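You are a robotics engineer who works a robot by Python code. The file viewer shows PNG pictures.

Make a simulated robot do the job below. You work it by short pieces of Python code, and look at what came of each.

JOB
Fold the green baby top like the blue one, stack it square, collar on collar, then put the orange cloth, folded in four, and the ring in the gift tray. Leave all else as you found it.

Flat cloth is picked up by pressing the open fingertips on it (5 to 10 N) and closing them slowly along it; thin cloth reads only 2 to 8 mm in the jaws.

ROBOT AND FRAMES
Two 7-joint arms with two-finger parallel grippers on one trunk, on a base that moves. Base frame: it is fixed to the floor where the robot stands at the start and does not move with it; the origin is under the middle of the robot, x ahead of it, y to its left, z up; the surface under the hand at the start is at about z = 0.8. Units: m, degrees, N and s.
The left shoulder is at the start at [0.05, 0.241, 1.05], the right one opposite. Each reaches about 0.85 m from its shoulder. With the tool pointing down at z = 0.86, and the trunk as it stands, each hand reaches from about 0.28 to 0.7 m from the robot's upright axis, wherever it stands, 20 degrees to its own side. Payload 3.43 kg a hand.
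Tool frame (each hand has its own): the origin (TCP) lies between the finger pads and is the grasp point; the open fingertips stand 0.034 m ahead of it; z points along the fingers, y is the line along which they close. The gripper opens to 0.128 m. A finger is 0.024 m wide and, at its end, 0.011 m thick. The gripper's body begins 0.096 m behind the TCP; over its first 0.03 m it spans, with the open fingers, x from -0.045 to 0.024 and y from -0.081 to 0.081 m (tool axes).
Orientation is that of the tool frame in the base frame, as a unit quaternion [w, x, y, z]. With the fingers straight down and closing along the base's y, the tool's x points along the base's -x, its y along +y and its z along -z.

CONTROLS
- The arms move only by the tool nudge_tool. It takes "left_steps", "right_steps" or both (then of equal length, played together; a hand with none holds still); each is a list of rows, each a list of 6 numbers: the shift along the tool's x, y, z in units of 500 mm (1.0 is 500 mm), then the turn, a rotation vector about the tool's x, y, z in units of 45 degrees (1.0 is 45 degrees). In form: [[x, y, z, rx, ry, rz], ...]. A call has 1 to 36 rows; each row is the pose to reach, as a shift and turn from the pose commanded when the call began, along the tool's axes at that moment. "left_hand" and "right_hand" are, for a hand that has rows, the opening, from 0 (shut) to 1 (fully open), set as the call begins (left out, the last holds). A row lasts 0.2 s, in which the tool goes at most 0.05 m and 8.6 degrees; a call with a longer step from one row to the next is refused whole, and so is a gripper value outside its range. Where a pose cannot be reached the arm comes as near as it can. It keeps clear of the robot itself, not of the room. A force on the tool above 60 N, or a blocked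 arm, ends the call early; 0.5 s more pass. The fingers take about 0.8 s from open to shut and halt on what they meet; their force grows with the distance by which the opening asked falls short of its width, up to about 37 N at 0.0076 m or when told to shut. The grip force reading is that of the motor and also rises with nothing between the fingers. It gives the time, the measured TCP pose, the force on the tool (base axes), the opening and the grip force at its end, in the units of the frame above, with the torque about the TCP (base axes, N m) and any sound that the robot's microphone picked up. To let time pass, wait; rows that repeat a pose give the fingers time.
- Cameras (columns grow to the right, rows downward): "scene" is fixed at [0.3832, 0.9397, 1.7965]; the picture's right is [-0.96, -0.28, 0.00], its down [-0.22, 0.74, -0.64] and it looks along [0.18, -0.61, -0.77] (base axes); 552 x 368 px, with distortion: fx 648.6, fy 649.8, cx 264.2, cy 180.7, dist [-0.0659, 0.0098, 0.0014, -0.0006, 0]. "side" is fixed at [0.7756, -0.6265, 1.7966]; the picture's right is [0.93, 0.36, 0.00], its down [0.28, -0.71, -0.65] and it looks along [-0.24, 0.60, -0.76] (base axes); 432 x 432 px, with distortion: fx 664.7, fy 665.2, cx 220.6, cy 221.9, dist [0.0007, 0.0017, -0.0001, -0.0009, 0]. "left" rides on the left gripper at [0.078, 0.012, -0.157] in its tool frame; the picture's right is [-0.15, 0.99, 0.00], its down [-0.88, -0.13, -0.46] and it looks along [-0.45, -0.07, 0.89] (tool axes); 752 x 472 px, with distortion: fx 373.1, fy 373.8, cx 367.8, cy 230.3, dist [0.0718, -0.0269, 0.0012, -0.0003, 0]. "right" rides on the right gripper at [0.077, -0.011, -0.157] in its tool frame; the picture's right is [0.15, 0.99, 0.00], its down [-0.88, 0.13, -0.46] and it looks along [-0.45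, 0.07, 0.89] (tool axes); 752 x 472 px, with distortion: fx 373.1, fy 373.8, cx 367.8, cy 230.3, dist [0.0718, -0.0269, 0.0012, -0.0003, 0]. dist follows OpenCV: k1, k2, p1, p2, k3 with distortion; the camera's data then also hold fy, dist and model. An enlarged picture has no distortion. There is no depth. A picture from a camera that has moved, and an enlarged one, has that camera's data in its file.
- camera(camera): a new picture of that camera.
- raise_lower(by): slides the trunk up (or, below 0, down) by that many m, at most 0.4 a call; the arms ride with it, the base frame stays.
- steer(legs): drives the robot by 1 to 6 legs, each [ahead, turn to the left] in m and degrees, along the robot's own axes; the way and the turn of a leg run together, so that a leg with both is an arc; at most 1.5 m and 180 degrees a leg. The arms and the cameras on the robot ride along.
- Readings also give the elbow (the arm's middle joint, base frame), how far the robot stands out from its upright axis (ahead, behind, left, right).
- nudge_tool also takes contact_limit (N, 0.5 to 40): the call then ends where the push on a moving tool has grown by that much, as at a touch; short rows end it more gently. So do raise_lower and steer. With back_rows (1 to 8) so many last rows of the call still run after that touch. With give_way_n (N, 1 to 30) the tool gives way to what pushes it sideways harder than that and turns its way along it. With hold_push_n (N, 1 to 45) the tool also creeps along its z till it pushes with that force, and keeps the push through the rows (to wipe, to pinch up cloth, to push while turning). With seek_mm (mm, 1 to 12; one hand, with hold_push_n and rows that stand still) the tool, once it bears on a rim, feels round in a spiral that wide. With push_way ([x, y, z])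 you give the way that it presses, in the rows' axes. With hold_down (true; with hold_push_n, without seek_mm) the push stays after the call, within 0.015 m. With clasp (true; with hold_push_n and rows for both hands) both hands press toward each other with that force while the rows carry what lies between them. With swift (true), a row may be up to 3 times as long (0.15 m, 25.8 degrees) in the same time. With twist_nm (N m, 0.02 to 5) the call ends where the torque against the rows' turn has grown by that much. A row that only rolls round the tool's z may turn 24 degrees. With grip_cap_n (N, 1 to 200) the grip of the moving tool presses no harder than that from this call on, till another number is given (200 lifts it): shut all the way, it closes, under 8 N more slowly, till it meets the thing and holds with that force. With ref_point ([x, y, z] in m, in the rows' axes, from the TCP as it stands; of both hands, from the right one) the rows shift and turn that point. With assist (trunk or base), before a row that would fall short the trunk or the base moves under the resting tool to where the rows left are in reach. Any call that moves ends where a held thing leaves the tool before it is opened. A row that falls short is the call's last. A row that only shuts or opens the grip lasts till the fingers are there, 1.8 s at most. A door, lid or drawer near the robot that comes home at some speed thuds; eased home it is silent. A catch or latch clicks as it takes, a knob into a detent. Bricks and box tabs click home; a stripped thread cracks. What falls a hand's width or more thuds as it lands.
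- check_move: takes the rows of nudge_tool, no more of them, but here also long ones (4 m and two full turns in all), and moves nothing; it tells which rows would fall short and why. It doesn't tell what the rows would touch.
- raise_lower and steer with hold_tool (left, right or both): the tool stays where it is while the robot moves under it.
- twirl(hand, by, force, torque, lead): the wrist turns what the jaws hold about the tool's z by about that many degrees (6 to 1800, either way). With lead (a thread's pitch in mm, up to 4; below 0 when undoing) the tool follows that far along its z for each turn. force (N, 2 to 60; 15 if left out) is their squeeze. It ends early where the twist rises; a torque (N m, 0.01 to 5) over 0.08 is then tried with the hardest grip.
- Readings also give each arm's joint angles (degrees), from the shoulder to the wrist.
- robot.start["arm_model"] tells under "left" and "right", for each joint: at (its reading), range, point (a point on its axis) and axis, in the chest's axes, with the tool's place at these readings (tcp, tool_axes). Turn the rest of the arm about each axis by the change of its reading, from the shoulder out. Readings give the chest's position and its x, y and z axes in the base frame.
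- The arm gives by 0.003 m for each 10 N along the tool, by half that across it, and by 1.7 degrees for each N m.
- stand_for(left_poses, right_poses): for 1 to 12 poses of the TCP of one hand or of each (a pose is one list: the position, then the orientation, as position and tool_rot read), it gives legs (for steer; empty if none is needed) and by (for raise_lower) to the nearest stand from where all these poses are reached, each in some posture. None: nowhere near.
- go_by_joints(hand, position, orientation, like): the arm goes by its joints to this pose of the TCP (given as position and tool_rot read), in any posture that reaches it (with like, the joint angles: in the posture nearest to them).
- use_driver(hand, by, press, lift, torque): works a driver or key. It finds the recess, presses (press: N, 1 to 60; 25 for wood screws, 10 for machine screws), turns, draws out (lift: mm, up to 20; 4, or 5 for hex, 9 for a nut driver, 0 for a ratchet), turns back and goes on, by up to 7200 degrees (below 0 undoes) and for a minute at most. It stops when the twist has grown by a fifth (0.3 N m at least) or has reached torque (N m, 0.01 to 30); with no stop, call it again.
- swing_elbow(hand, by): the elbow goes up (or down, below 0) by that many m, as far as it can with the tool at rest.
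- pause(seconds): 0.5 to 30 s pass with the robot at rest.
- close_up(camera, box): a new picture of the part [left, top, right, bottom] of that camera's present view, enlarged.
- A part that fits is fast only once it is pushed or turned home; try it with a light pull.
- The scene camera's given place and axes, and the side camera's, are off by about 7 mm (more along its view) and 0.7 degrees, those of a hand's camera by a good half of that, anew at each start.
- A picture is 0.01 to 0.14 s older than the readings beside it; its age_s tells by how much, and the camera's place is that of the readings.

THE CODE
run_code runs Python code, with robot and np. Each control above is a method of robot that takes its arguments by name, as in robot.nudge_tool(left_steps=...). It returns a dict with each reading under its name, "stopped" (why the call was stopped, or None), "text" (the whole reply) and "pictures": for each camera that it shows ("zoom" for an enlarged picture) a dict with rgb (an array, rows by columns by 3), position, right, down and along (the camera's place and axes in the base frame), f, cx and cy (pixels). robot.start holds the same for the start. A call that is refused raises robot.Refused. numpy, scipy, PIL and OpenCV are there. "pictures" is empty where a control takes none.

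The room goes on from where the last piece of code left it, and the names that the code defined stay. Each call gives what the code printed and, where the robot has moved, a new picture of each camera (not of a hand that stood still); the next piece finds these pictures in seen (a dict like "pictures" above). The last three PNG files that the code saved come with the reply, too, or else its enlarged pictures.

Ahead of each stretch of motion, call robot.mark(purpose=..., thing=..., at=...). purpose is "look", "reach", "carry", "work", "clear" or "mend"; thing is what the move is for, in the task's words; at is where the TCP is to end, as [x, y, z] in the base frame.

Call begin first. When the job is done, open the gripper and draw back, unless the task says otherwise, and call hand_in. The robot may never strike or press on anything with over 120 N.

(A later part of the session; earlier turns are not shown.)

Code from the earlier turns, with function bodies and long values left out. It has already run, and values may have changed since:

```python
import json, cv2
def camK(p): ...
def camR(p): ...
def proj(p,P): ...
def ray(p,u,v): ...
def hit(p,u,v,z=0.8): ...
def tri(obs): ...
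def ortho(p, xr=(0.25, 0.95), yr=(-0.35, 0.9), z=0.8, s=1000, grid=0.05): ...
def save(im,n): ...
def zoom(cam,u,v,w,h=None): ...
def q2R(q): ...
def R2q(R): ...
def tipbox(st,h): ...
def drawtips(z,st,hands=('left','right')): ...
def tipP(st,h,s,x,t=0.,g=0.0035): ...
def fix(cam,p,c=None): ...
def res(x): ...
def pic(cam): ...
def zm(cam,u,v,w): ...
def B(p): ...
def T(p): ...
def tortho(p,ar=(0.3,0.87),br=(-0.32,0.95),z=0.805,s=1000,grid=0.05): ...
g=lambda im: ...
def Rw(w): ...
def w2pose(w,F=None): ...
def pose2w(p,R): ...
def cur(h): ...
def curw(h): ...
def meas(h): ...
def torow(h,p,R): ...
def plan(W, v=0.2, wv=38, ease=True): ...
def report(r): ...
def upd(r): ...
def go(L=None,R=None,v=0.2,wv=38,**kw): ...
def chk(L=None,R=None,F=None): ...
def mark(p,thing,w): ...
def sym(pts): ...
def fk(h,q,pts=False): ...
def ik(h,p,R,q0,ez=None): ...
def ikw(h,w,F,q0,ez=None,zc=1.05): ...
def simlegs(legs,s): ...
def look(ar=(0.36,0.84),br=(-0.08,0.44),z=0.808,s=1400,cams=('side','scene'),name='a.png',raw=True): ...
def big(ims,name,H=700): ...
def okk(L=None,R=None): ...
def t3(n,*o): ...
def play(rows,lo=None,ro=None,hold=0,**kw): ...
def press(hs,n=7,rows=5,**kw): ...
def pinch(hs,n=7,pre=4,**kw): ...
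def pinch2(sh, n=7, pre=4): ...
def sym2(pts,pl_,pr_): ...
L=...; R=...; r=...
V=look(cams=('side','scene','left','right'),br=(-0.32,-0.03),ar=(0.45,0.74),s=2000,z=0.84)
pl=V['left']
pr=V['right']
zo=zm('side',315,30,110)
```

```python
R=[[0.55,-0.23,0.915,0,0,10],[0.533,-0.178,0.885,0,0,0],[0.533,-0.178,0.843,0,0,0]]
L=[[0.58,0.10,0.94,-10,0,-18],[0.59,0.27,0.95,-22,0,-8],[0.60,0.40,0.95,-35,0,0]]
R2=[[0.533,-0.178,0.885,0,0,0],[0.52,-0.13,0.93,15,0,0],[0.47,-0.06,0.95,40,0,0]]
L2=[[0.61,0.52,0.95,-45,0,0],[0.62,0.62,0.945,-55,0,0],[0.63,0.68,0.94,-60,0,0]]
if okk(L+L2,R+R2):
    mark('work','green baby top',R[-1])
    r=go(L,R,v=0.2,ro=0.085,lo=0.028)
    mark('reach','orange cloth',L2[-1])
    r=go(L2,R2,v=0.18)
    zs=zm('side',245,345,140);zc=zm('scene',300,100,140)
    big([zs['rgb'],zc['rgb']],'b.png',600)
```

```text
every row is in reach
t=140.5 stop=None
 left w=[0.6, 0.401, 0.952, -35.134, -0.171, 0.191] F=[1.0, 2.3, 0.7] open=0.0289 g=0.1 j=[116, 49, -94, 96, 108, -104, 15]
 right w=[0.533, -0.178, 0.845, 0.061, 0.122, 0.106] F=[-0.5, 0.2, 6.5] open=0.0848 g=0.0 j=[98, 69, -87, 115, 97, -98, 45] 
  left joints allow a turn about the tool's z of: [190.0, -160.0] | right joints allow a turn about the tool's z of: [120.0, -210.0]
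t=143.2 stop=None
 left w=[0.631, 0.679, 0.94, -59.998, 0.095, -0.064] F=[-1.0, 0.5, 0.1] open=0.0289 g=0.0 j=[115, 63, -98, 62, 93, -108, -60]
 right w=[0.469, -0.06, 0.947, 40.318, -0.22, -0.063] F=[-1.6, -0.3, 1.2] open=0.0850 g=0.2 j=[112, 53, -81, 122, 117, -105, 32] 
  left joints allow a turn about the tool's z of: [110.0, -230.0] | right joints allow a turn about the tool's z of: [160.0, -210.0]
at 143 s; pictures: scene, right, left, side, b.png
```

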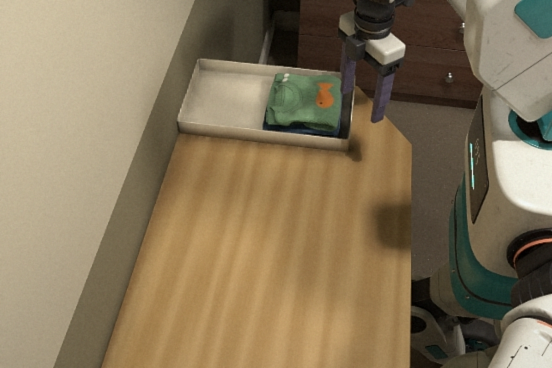

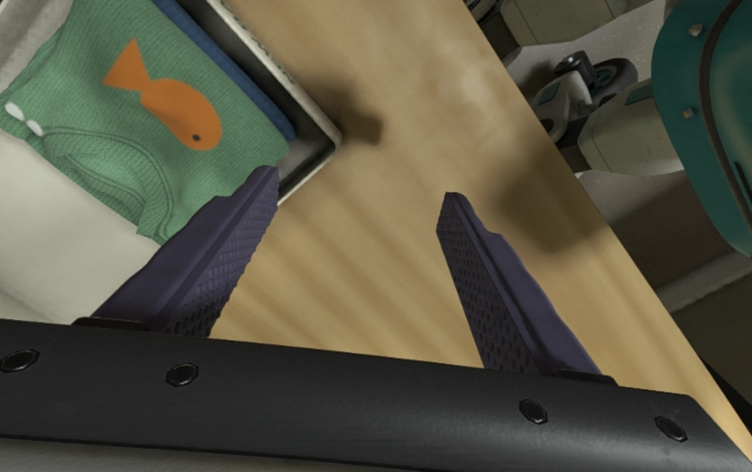

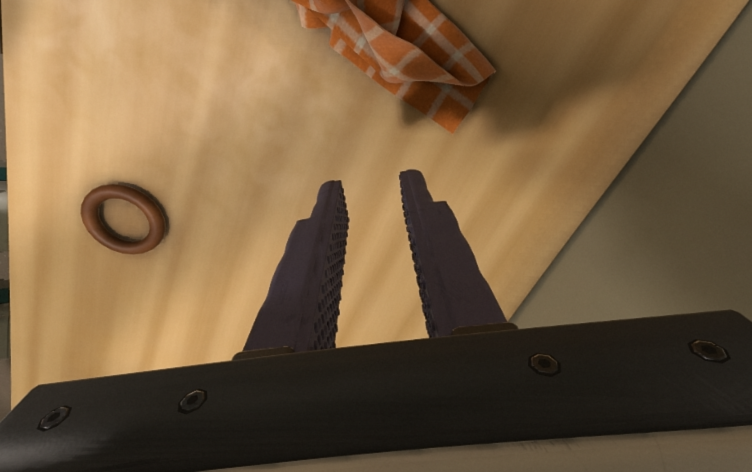

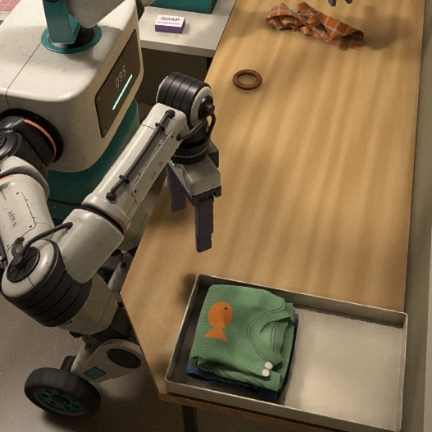

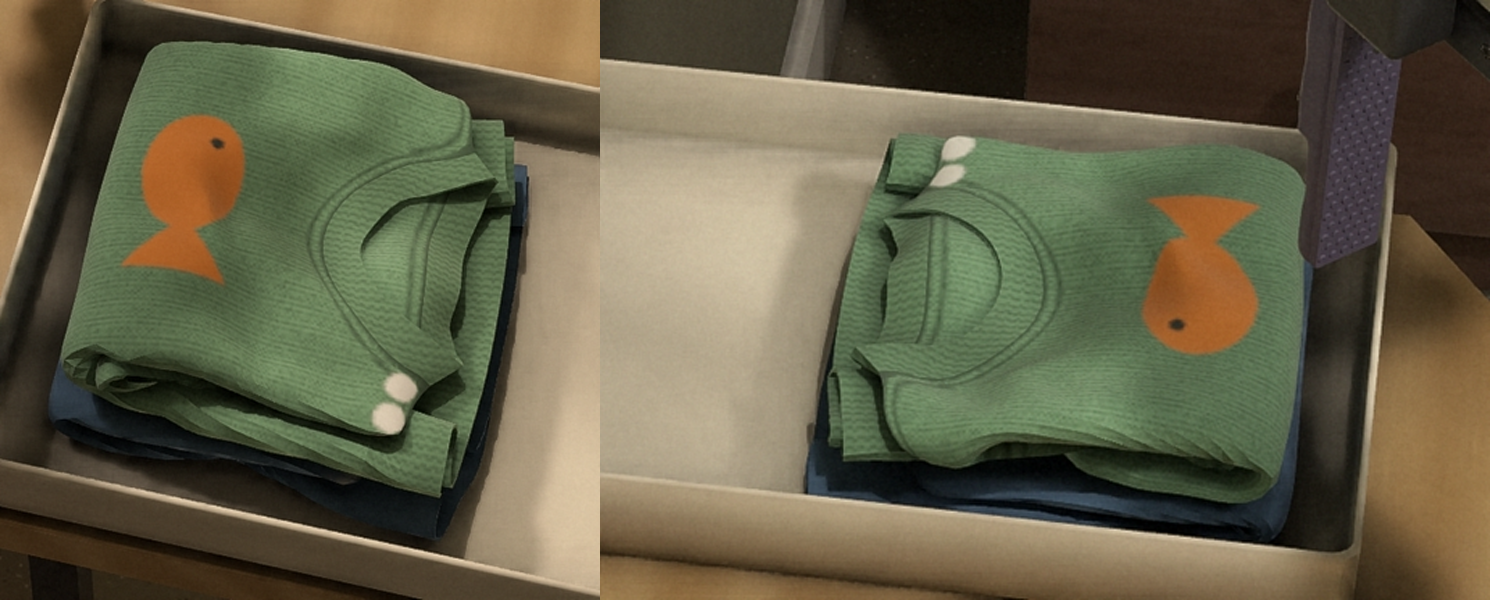

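```python
ks=432/600;kc=368/600
for n,a,b in [('eye',(218,143),(1177,324)),('tail1',(122,265),(1260,206)),('tail2',(223,284),(1147,198)),('colL',(496,182),(852,349)),('colR',(461,365),(886,215)),('hemR',(442,496),(893,137)),('hemL',(502,122),(843,460))]:
    t3(n,(zs,a[0]*ks,a[1]*ks),(zc,(b[0]-600)*kc,b[1]*kc))
zo=zm('side',315,30,110);zl=zm('left',400,75,240)
big([zo['rgb'][:300],zl['rgb']],'b.png',560)
save(np.hstack([tortho(zo,(0.40,0.74),(0.66,0.94),0.81,2500),tortho(zl,(0.40,0.74),(0.66,0.94),0.81,2500)]),'a.png')
```

```text
eye [ 0.5497 -0.1459  0.8628] [0.001, 0.001]
tail1 [ 0.5271 -0.2071  0.8638] [0.0013, 0.0013]
tail2 [ 0.5654 -0.206   0.8634] [0.0011, 0.0011]
colL [ 0.6562 -0.1311  0.8509] [0.0004, 0.0004]
colR [ 0.6558 -0.2077  0.8429] [0.0, 0.0]
hemR [ 0.659  -0.2575  0.8357] [0.0011, 0.0011]
hemL [ 0.6537 -0.0937  0.8363] [0.0004, 0.0004]
at 143 s; pictures: b.png, a.png
```

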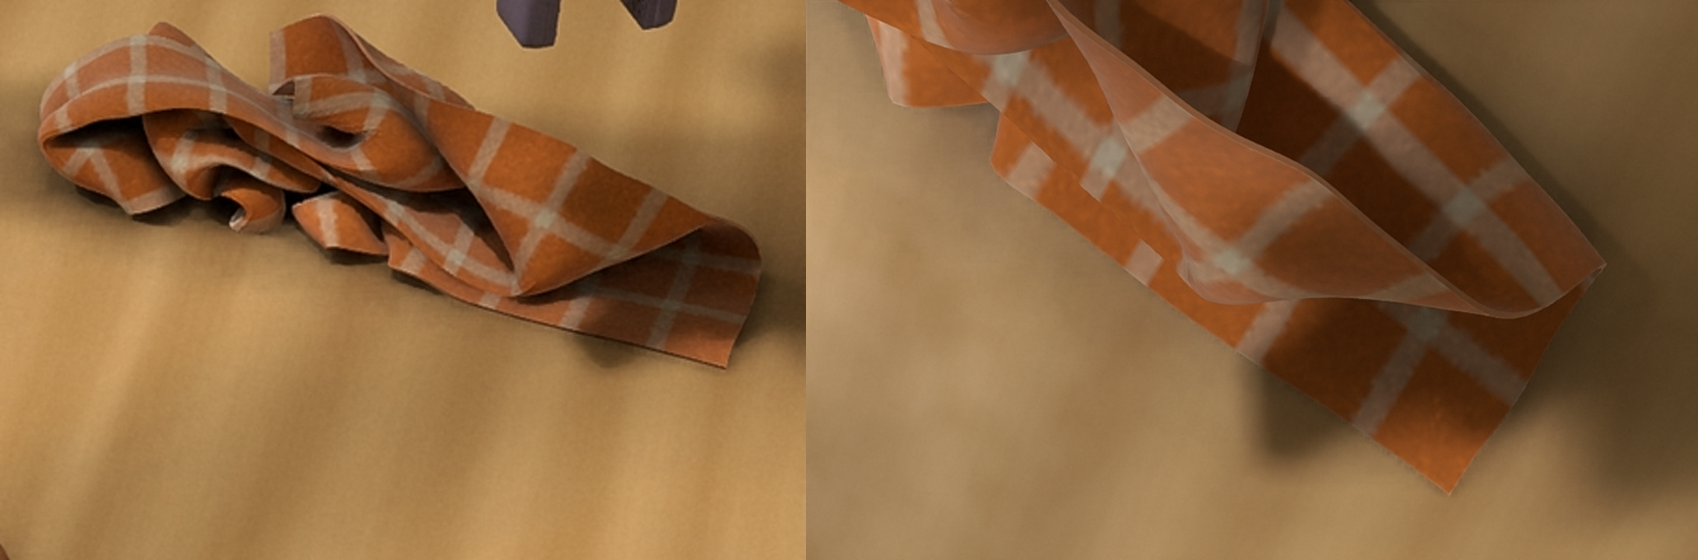

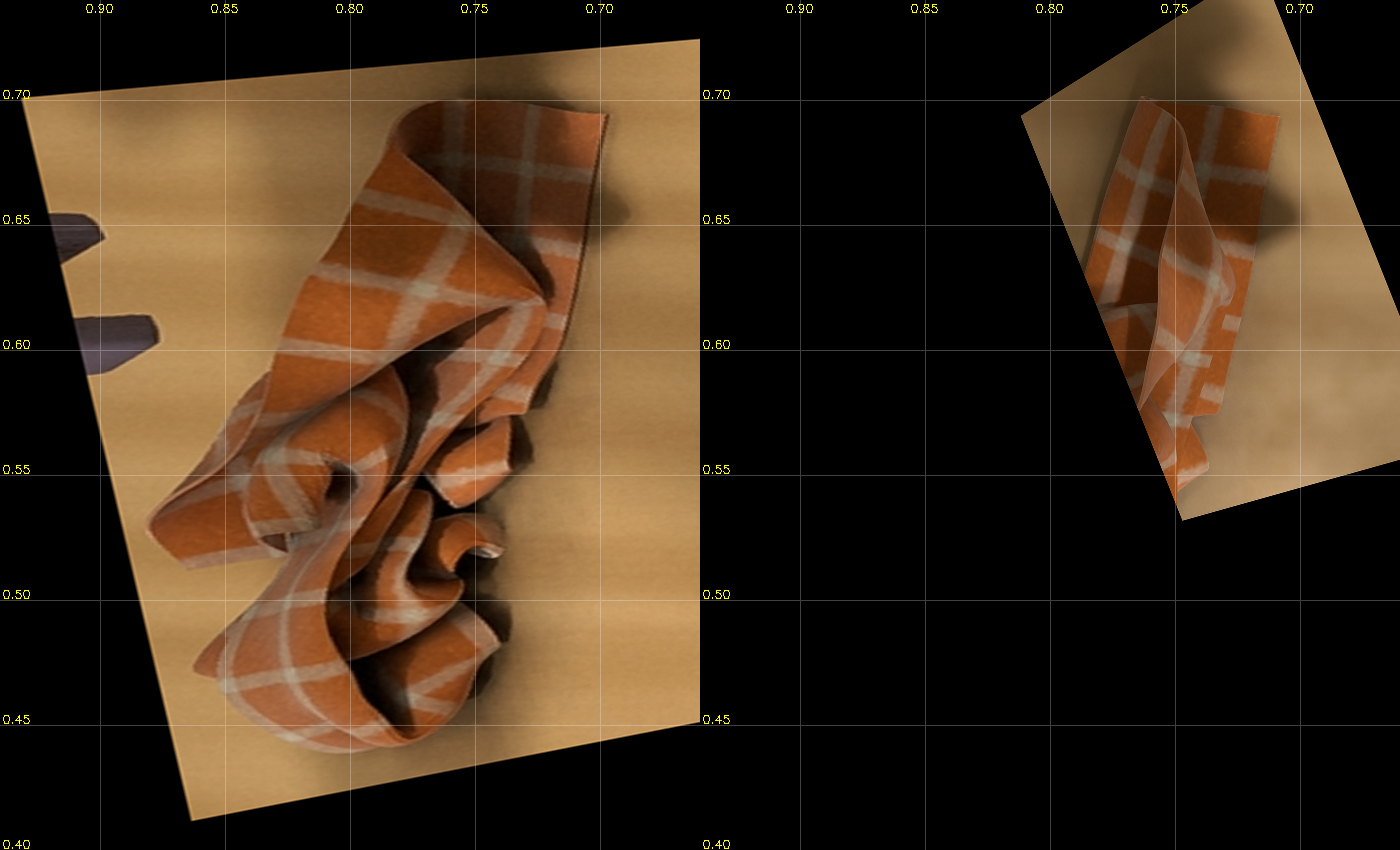

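```python
L=[[0.668,0.718,0.865,-84,0,0],[0.677,0.724,0.83,-86,0,0],[0.677,0.724,0.805,-86,0,0]]
L2=[[0.66,0.73,0.90,-86,6,0],[0.62,0.72,1.08,-86,28,0],[0.615,0.63,1.24,-88,45,0],[0.62,0.45,1.28,-90,50,0],[0.62,0.30,1.28,-90,50,0]]
if okk(L+L2):
    mark('reach','orange cloth',L[-1])
    r=go(L,None,v=0.15)
    r=pinch2({'left':(0,0)})
    save(zm('left',375,190,330)['rgb'],'a.png')
```

```text
every row is in reach
t=145.1 stop=None
 left w=[0.678, 0.724, 0.806, -85.86, 0.006, 0.162] F=[-0.9, 2.2, 0.4] open=0.0289 g=0.1 j=[96, 56, -96, 42, 93, -91, -99]
 right w=[0.47, -0.06, 0.947, 40.109, -0.189, -0.173] F=[-1.2, -0.4, 0.7] open=0.0850 g=0.1 j=[112, 53, -81, 122, 117, -105, 33] 
  left joints allow a turn about the tool's z of: [70.0, -270.0]
t=146.5 stop=None
 left w=[0.678, 0.724, 0.802, -85.86, 0.173, 0.318] F=[-1.3, 2.1, 6.5] open=0.0281 g=0.1 j=[95, 56, -96, 42, 93, -91, -99]
 right w=[0.469, -0.06, 0.947, 40.214, -0.189, -0.173] F=[-1.3, 0.3, 1.0] open=0.0850 g=0.2 j=[112, 53, -81, 122, 117, -105, 33] 
  left_mean force: [-1.76, 2.26, 4.98] | right_mean force: [-1.35, -0.11, 0.89] | left joints allow a turn about the tool's z of: [70.0, -270.0]
t=148.9 stop=None
 left w=[0.678, 0.723, 0.802, -85.86, 0.168, 0.156] F=[-0.7, -0.2, 7.0] open=0.0020 g=36.9 j=[95, 56, -96, 42, 93, -91, -99]
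 right w=[0.469, -0.061, 0.947, 40.109, -0.189, -0.173] F=[-1.4, 0.5, 0.9] open=0.0850 g=0.0 j=[112, 53, -81, 122, 117, -105, 33] 
  left_mean force: [-0.75, -0.3, 7.33] | right_mean force: [-1.49, 0.21, 0.88] | left joints allow a turn about the tool's z of: [70.0, -270.0]
at 149 s; pictures: scene, left, side, a.png
```

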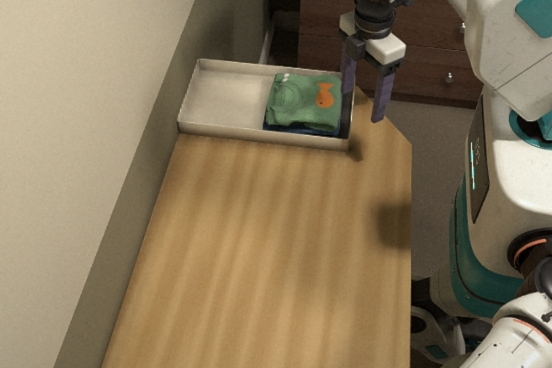

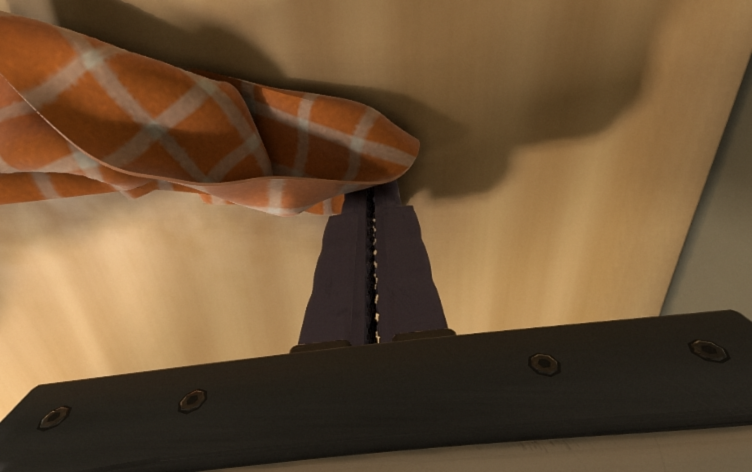

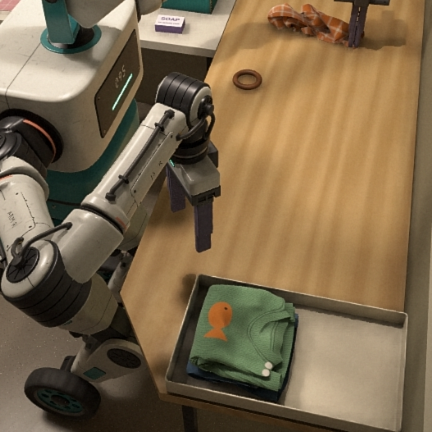

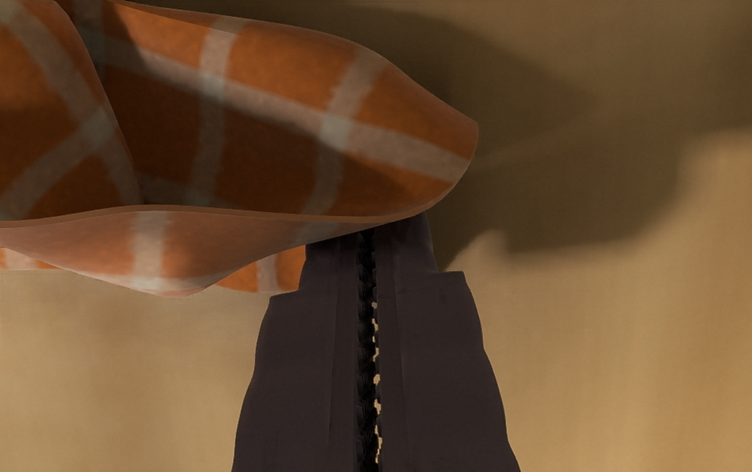

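```python
mark('carry','orange cloth',L2[-1])
r=go(L2[:2],None,v=0.17)
if r['left_opening']>0.001 and not r['stopped']:
    r=go(L2[2:],None,v=0.17)
big([zm('side',290,120,240)['rgb'],zm('scene',276,200,480)['rgb']],'b.png',600)
```

```text
t=151.3 stop=None
 left w=[0.619, 0.721, 1.078, -86.239, 27.913, -0.345] F=[-0.8, 0.7, 0.6] open=0.0020 g=37.3 j=[125, 76, -80, 72, 86, -106, -89]
 right w=[0.47, -0.06, 0.947, 40.214, -0.189, -0.173] F=[0.1, -0.1, 0.3] open=0.0850 g=0.2 j=[113, 53, -81, 122, 117, -105, 33] 
  left joints allow a turn about the tool's z of: [80.0, -260.0]
t=155.3 stop=None
 left w=[0.621, 0.299, 1.278, -89.965, 50.167, 0.277] F=[-0.0, -1.6, 2.2] open=0.0020 g=36.8 j=[143, 32, -78, 88, 92, -104, -32]
 right w=[0.47, -0.06, 0.947, 40.214, -0.189, -0.173] F=[0.3, 1.9, 0.4] open=0.0850 g=0.1 j=[113, 53, -81, 122, 117, -105, 33] 
  left joints allow a turn about the tool's z of: [140.0, -200.0]
at 155 s; pictures: scene, left, side, b.png
```

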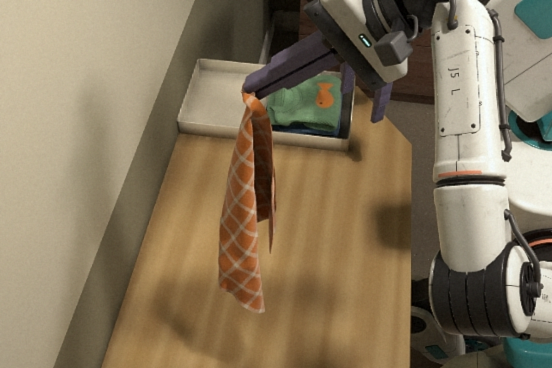

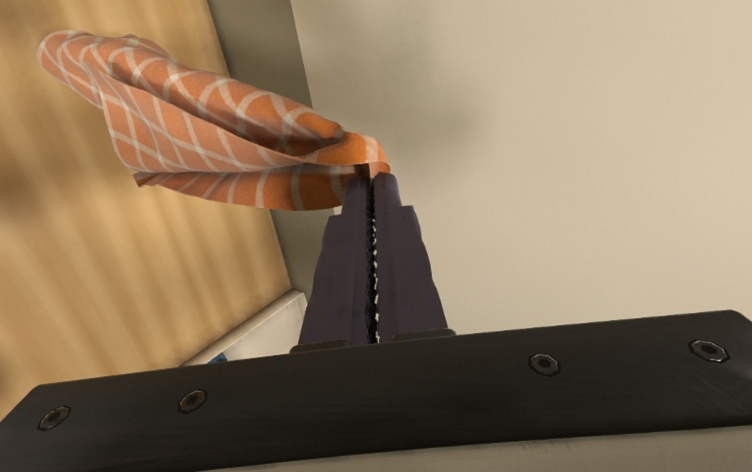

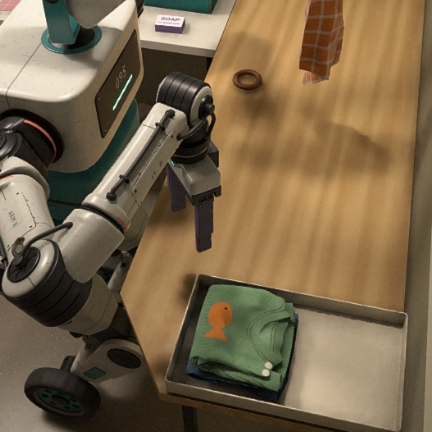

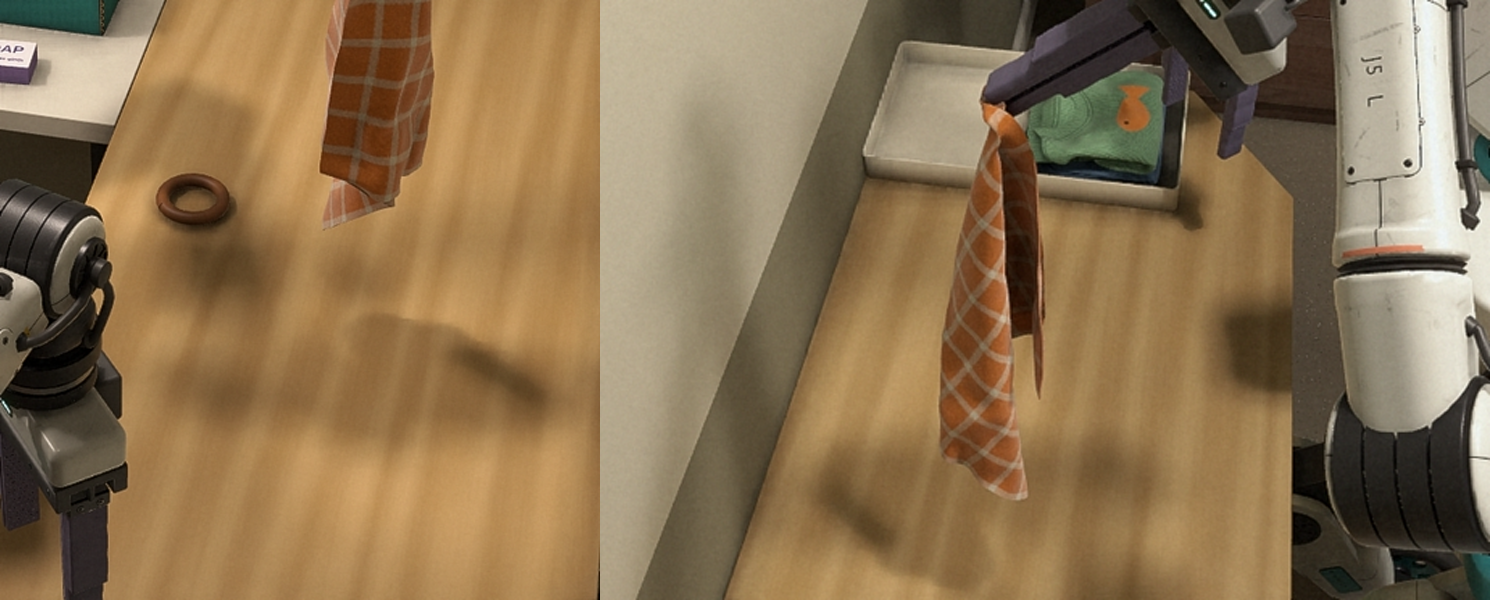

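```python
import time
time.sleep(2)
zs=zm('side',322,50,100);zc=zm('scene',250,230,290);zl=zm('left',170,125,340)
print(robot.camera(camera='side')['text'])
big([zs['rgb'],zc['rgb']],'a.png',644);big([zl['rgb']],'b.png',944)
```

```text
taken
at 158 s; pictures: a.png, b.png
```

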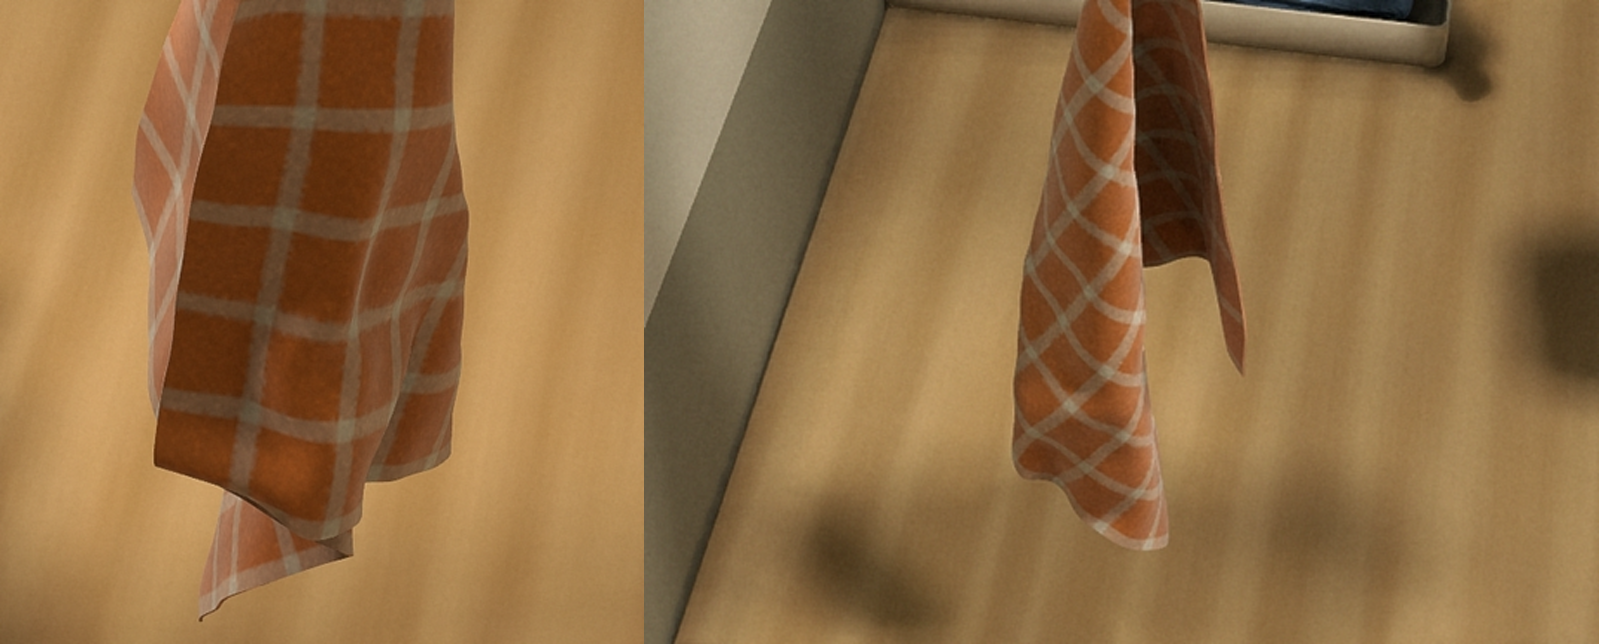

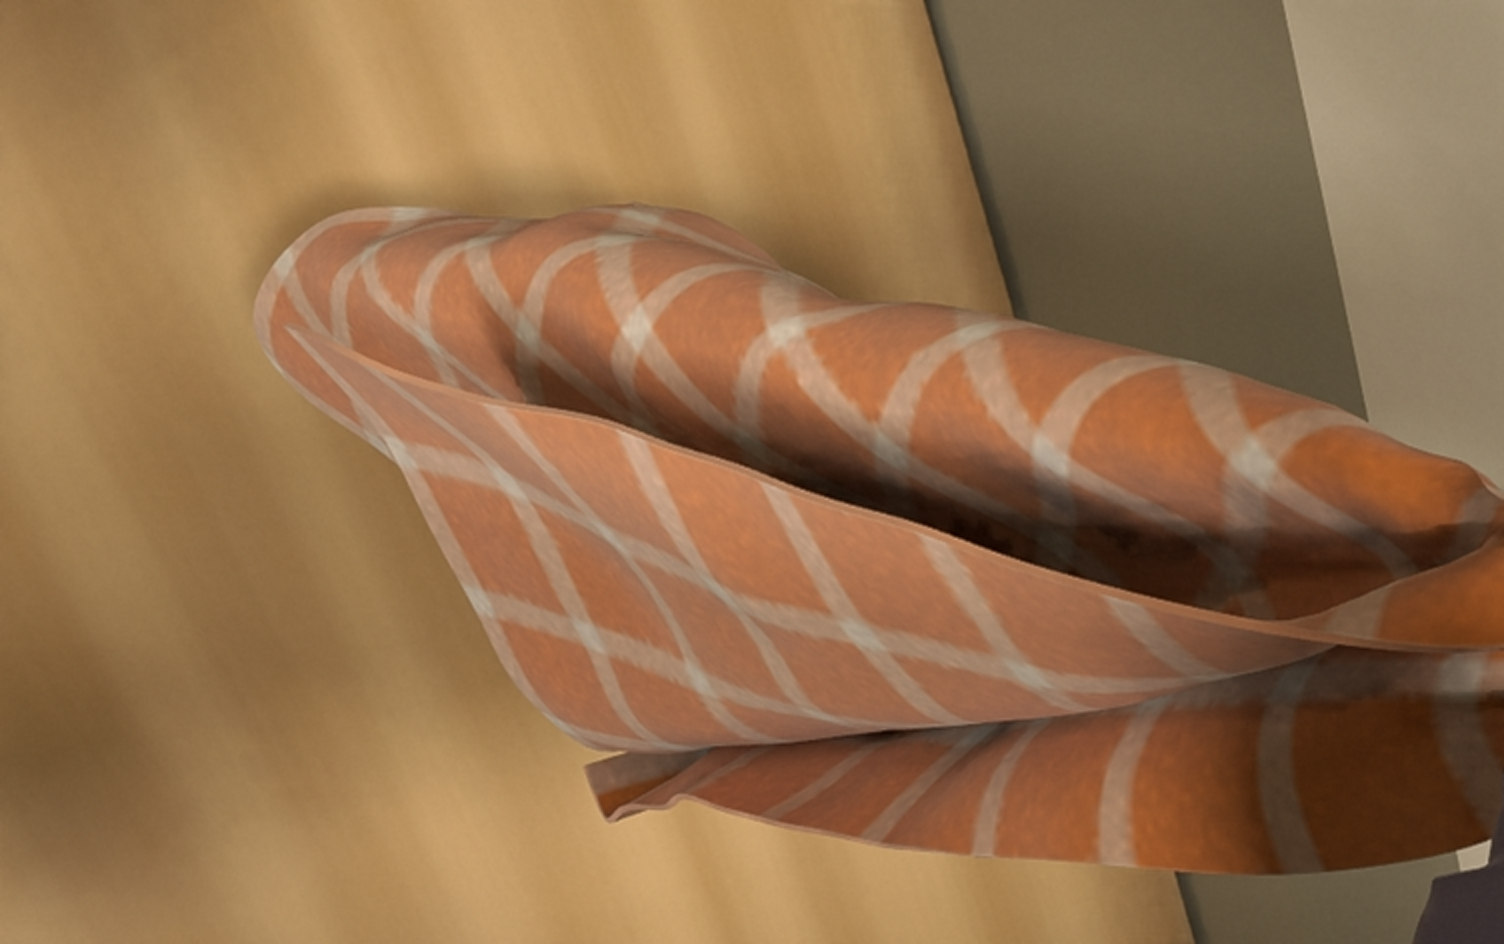

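```python
ks=432/644;kc=368/644;kl=0.5
for c_ in [(683,797),(610,820),(586,766)]:
    t3('C2 %s'%(c_,),(zs,156*ks,465*ks),(zl,c_[0]*kl,c_[1]*kl))
t3('C2 sc',(zs,156*ks,465*ks),(zc,(1210-644)*kc,262*kc))
t3('C4',(zc,600*kc,377*kc),(zl,285*kl,325*kl))
t3('fold',(zs,352*ks,535*ks),(zl,586*kl,766*kl))
t3('bottom',(zs,201*ks,620*ks),(zc,(1165-644)*kc,546*kc))
X=t3('C4',(zc,600*kc,377*kc),(zl,285*kl,325*kl));print(proj(zs,B(X))/ks)
```

```text
C2 (683, 797) [0.59   0.2721 1.0407] [0.0057, 0.0057]
C2 (610, 820) [0.5834 0.2733 1.037 ] [0.0011, 0.0011]
C2 (586, 766) [0.5839 0.2831 1.0302] [0.0004, 0.0004]
C2 sc [0.5862 0.2819 1.0311] [0.0026, 0.0026]
C4 [0.5612 0.3714 1.0723] [0.0019, 0.0019]
fold [0.6171 0.2813 1.0071] [0.0261, 0.0261]
bottom [0.597  0.3611 0.9136] [0.001, 0.001]
C4 [0.5612 0.3714 1.0723] [0.0019, 0.0019]
[140.5509 156.8689]
at 158 s; pictures: none, as the robot has not moved
```

```python
def aim(p,az,lean,yaw): return [p[0],p[1],p[2],yaw,lean*np.cos(np.radians(az)),lean*np.sin(np.radians(az))]
def dirv(w): return Rw(w)[:,2]
Fn=(0.1418,0.1522,-1.2)
for dz in (0,-0.08):
  for az,lean in [(20,65),(30,70),(10,60),(35,80)]:
    g_=aim([0.598,0.277,1.047+dz],az,lean,180+az)
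    pre=list(g_);pre[:3]=np.array(g_[:3])-0.07*dirv(g_)
    q,e=ikw('right',g_,Fn,[60,40,-60,110,90,-40,-90],-0.05)
    print(dz,az,lean,q.round(),round(e,3),end=' ')
    mid=[0.5,0.1,0.97,120,25,10]
    okk([list(curw('left')+[0,0,dz,0,0,0])]*3,[mid,pre,g_])
```

```text
0 20 65 [  79.   -9.  -61.  117.   19. -113. -116.] 0.0 right hand would fall short: row 2, 3 (row 2: the arm would meet the robot's body; short by 0.13 m and 67.0 degrees; another posture of the arm reaches the last pose; with assist the robot looks for a place from which the rows are in reach)
0 30 70 [  79.    2.  -64.  124.   24.  -99. -116.] 0.0 right hand would fall short: row 2, 3 (row 2: the arm would meet the robot's body; short by 0.105 m and 65.0 degrees; another posture of the arm reaches the last pose; with assist the robot looks for a place from which the rows are in reach)
0 10 60 [  95.  -10.  -68.  107.   37. -115.  -97.] 0.0 right hand would fall short: row 2, 3 (row 2: the arm would meet the robot's body; short by 0.15 m and 63.0 degrees; another posture of the arm reaches the last pose; with assist the robot looks for a place from which the rows are in reach)
0 35 80 [  80.   12.  -73.  130.   14.  -85. -109.] 0.0 right hand would fall short: row 2, 3 (row 2: the arm would meet the robot's body; short by 0.081 m and 61.0 degrees; another posture of the arm reaches the last pose; with assist the robot looks for a place from which the rows are in reach)
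-0.08 20 65 [  80.   -2.  -78.  120.   20. -105. -101.] 0.0 right hand would fall short: row 2, 3 (row 2: the arm would meet the robot's body; short by 0.065 m and 38.0 degrees; another posture of the arm reaches the last pose; with assist the robot looks for a place from which the rows are in reach)
-0.08 30 70 [  80.    8.  -81.  127.   17.  -91. -102.] 0.0 right hand would fall short: row 2, 3 (row 2: the arm would meet the robot's body; short by 0.072 m and 52.0 degrees; another posture of the arm reaches the last pose; with assist the robot looks for a place from which the rows are in reach)
-0.08 10 60 [  81.  -10.  -75.  111.   23. -115.  -98.] 0.0 right hand would fall short: row 2, 3 (row 2: the arm would meet the robot's body; short by 0.045 m and 22.0 degrees; another posture of the arm reaches the last pose; with assist the robot looks for a place from which the rows are in reach)
-0.08 35 80 [ 81.  15. -91. 131.   2. -80. -95.] 0.0 right hand would fall short: row 2, 3 (row 2: the arm would meet the robot's body; short by 0.084 m and 70.0 degrees; another posture of the arm reaches the last pose; with assist the robot looks for a place from which the rows are in reach)
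at 160 s; pictures: scene, side
```

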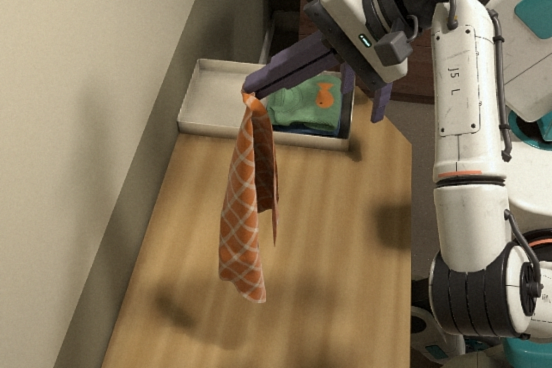

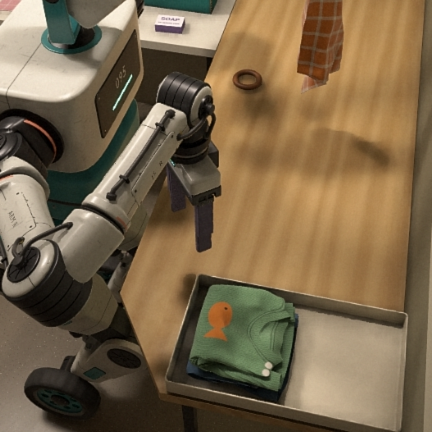

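```python
def plan_s(W,Tsec):
    # same path as plan(), with a minimum-jerk time law over Tsec seconds
    fine=plan(W,v=0.02,wv=4,ease=False);n=int(round(Tsec/0.2));out={}
    t=np.arange(1,n+1)/n;s=10*t**3-15*t**4+6*t**5
    for h,l in fine.items():
        a=np.array([curw(h)]+l);a[0,3]+=360*np.round((a[1,3]-a[0,3])/360)
        out[h]=[np.array([np.interp(x*(len(a)-1),np.arange(len(a)),a[:,k]) for k in range(6)]) for x in s]
    return out
l0=curw('left');Lt=[0.74,0.17,1.205,-90,50,0];dl=np.array(Lt[:3])-l0[:3]
for az,lean in [(20,65),(30,70),(10,60),(25,55)]:
    g_=aim(np.array([0.598,0.277,1.047])+dl,az,lean,180+az)
    pre=list(g_);pre[:3]=np.array(g_[:3])-0.07*dirv(g_)
    q,e=ikw('right',g_,Fn,[60,40,-60,110,90,-40,-90],-0.05)
    print(az,lean,q.round(),round(e,3),end=' ')
    mid=[0.56,0.0,0.97,120,25,10]
    okk([list((l0+Lt)/2),Lt,Lt],[mid,pre,g_])
```

```text
20 65 [  79.   27.  -71.  120.   28.  -79. -115.] 0.0 every row is in reach
30 70 [  78.   37.  -73.  122.   28.  -61. -118.] 0.0 every row is in reach
10 60 [  79.   18.  -68.  114.   28.  -95. -112.] 0.0 every row is in reach
25 55 [  78.   25.  -62.  113.   44.  -82. -129.] 0.0 every row is in reach
at 160 s; pictures: scene, side
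```

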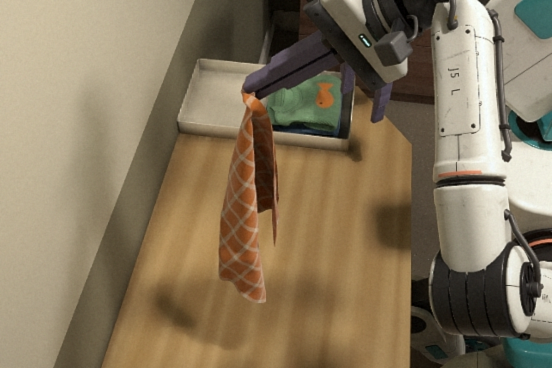

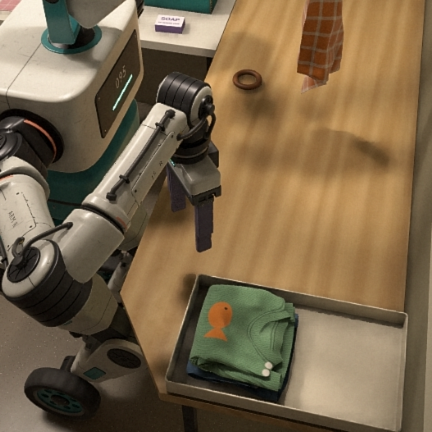

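```python
g_=aim(np.array([0.598,0.277,1.047])+dl,20,65,200)
pre=list(g_);pre[:3]=np.array(g_[:3])-0.075*dirv(g_)
rr=plan({'right':[[0.56,0.0,0.97,120,25,10],pre]},v=0.15,wv=40)['right']
ll=plan_s({'left':[Lt]},min(4.0,0.2*len(rr)))['left'];ll=ll+[ll[-1]]*(len(rr)-len(ll))
mark('reach','orange cloth',g_)
r=play({'left':ll,'right':rr},ro=0.03)
time.sleep(2)
def snap():
    o=dict(zs=zm('side',360,100,150),zc=zm('scene',185,190,270),zr=pic('right'),zl=zm('left',170,125,340));return o
Q=snap()
save(np.vstack([np.hstack([cv2.resize(Q['zs']['rgb'],(602,602)),cv2.resize(Q['zc']['rgb'],(902,602))]),np.hstack([Q['zl']['rgb'],Q['zr']['rgb']])]),'a.png')
```

```text
t=165.1 stop=None
 left w=[0.74, 0.171, 1.206, -89.965, 50.167, 0.277] F=[-1.7, -1.7, 2.1] open=0.0020 g=37.1 j=[132, 10, -87, 71, 81, -90, -29]
 right w=[0.654, 0.125, 1.007, -159.897, 61.193, 22.32] F=[0.1, 0.1, 0.8] open=0.0299 g=0.0 j=[104, 36, -88, 133, 41, -78, -96] 
  left joints allow a turn about the tool's z of: [140.0, -200.0] | right joints allow a turn about the tool's z of: [290.0, -140.0]
at 165 s; pictures: scene, right, left, side, a.png
```

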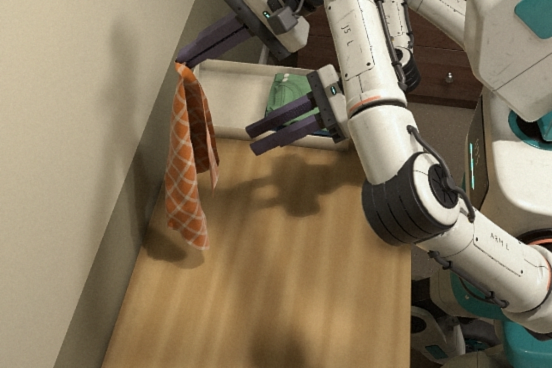

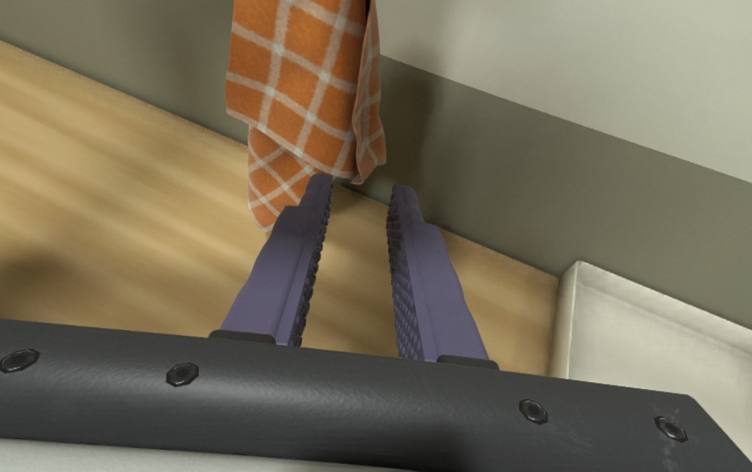

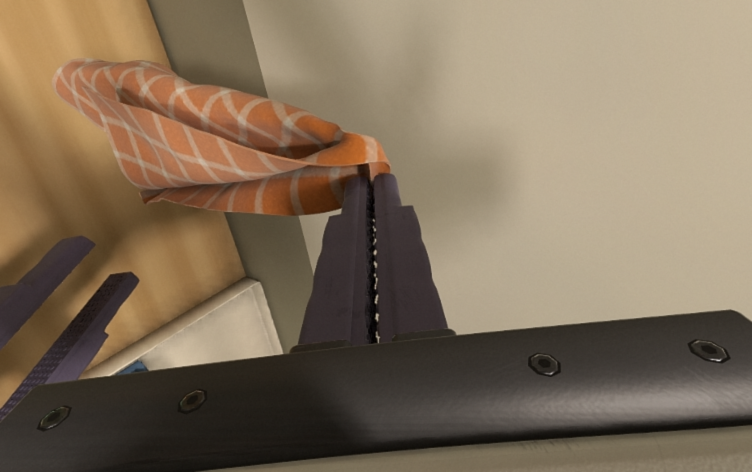

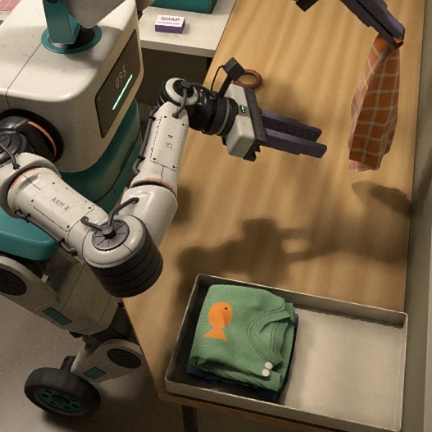

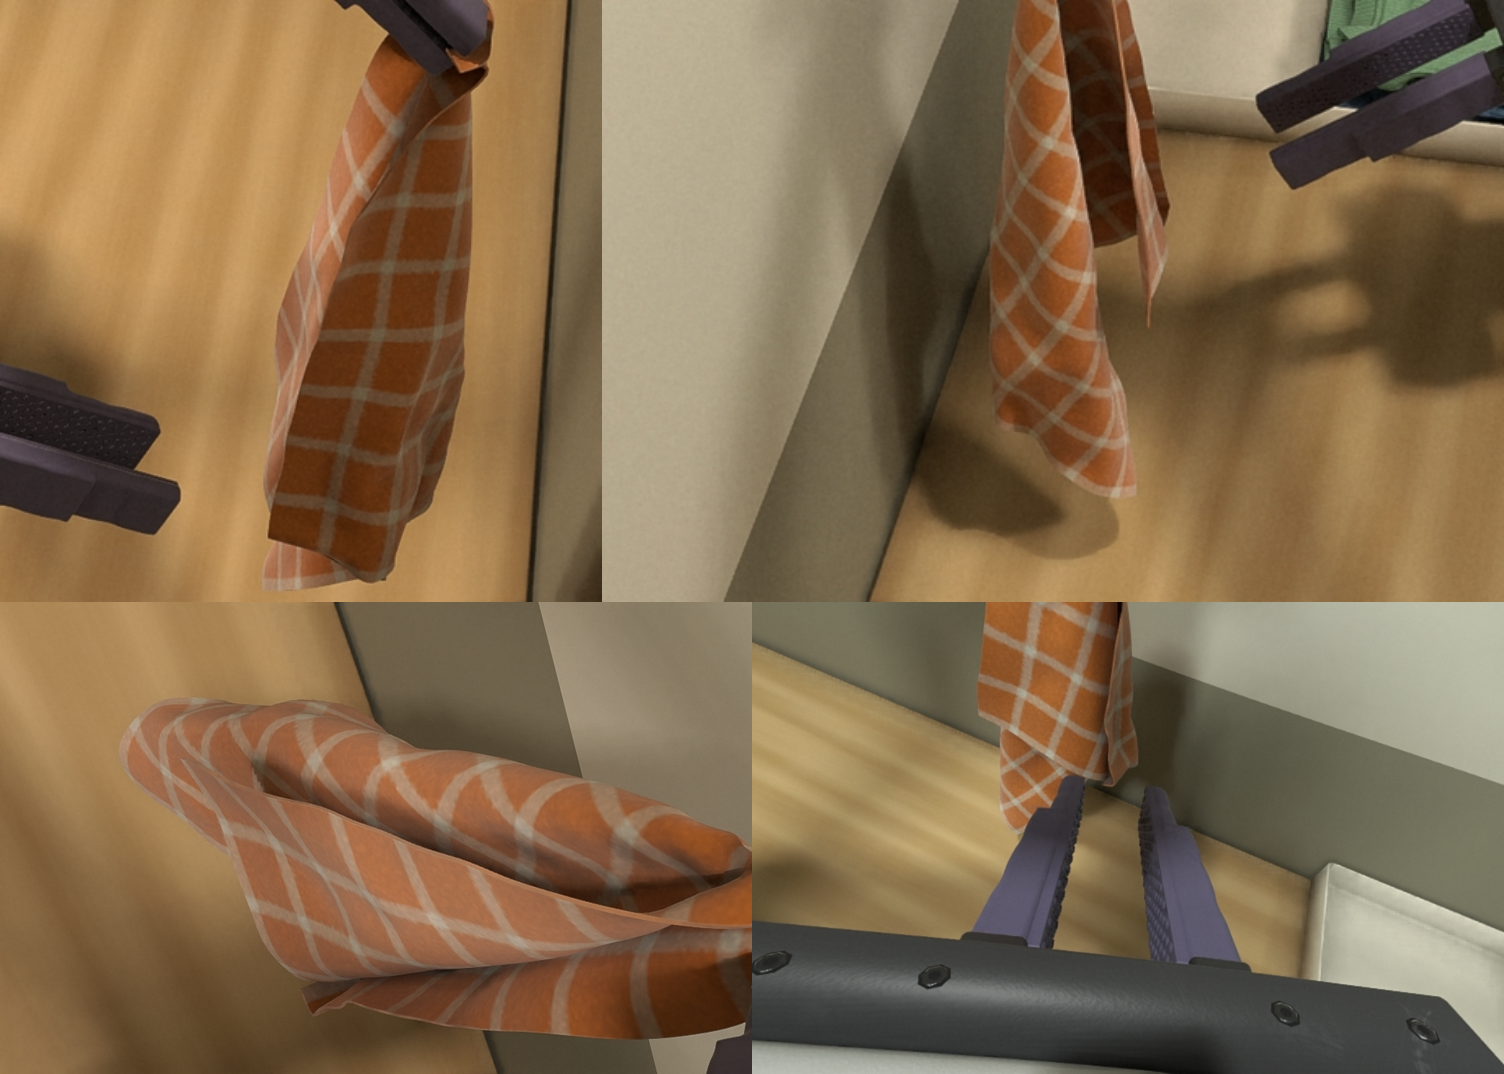

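```python
zr=zm('right',350,110,260);zs=zm('side',362,150,72);zl=zm('left',165,185,130);zc=zm('scene',208,165,92)
save(np.vstack([np.hstack([cv2.resize(zs['rgb'],(602,602)),cv2.resize(zc['rgb'],(902,602))]),np.hstack([zl['rgb'],zr['rgb']])]),'a.png')
big([zr['rgb']],'b.png',944)
```

```text
at 165 s; pictures: a.png, b.png
```

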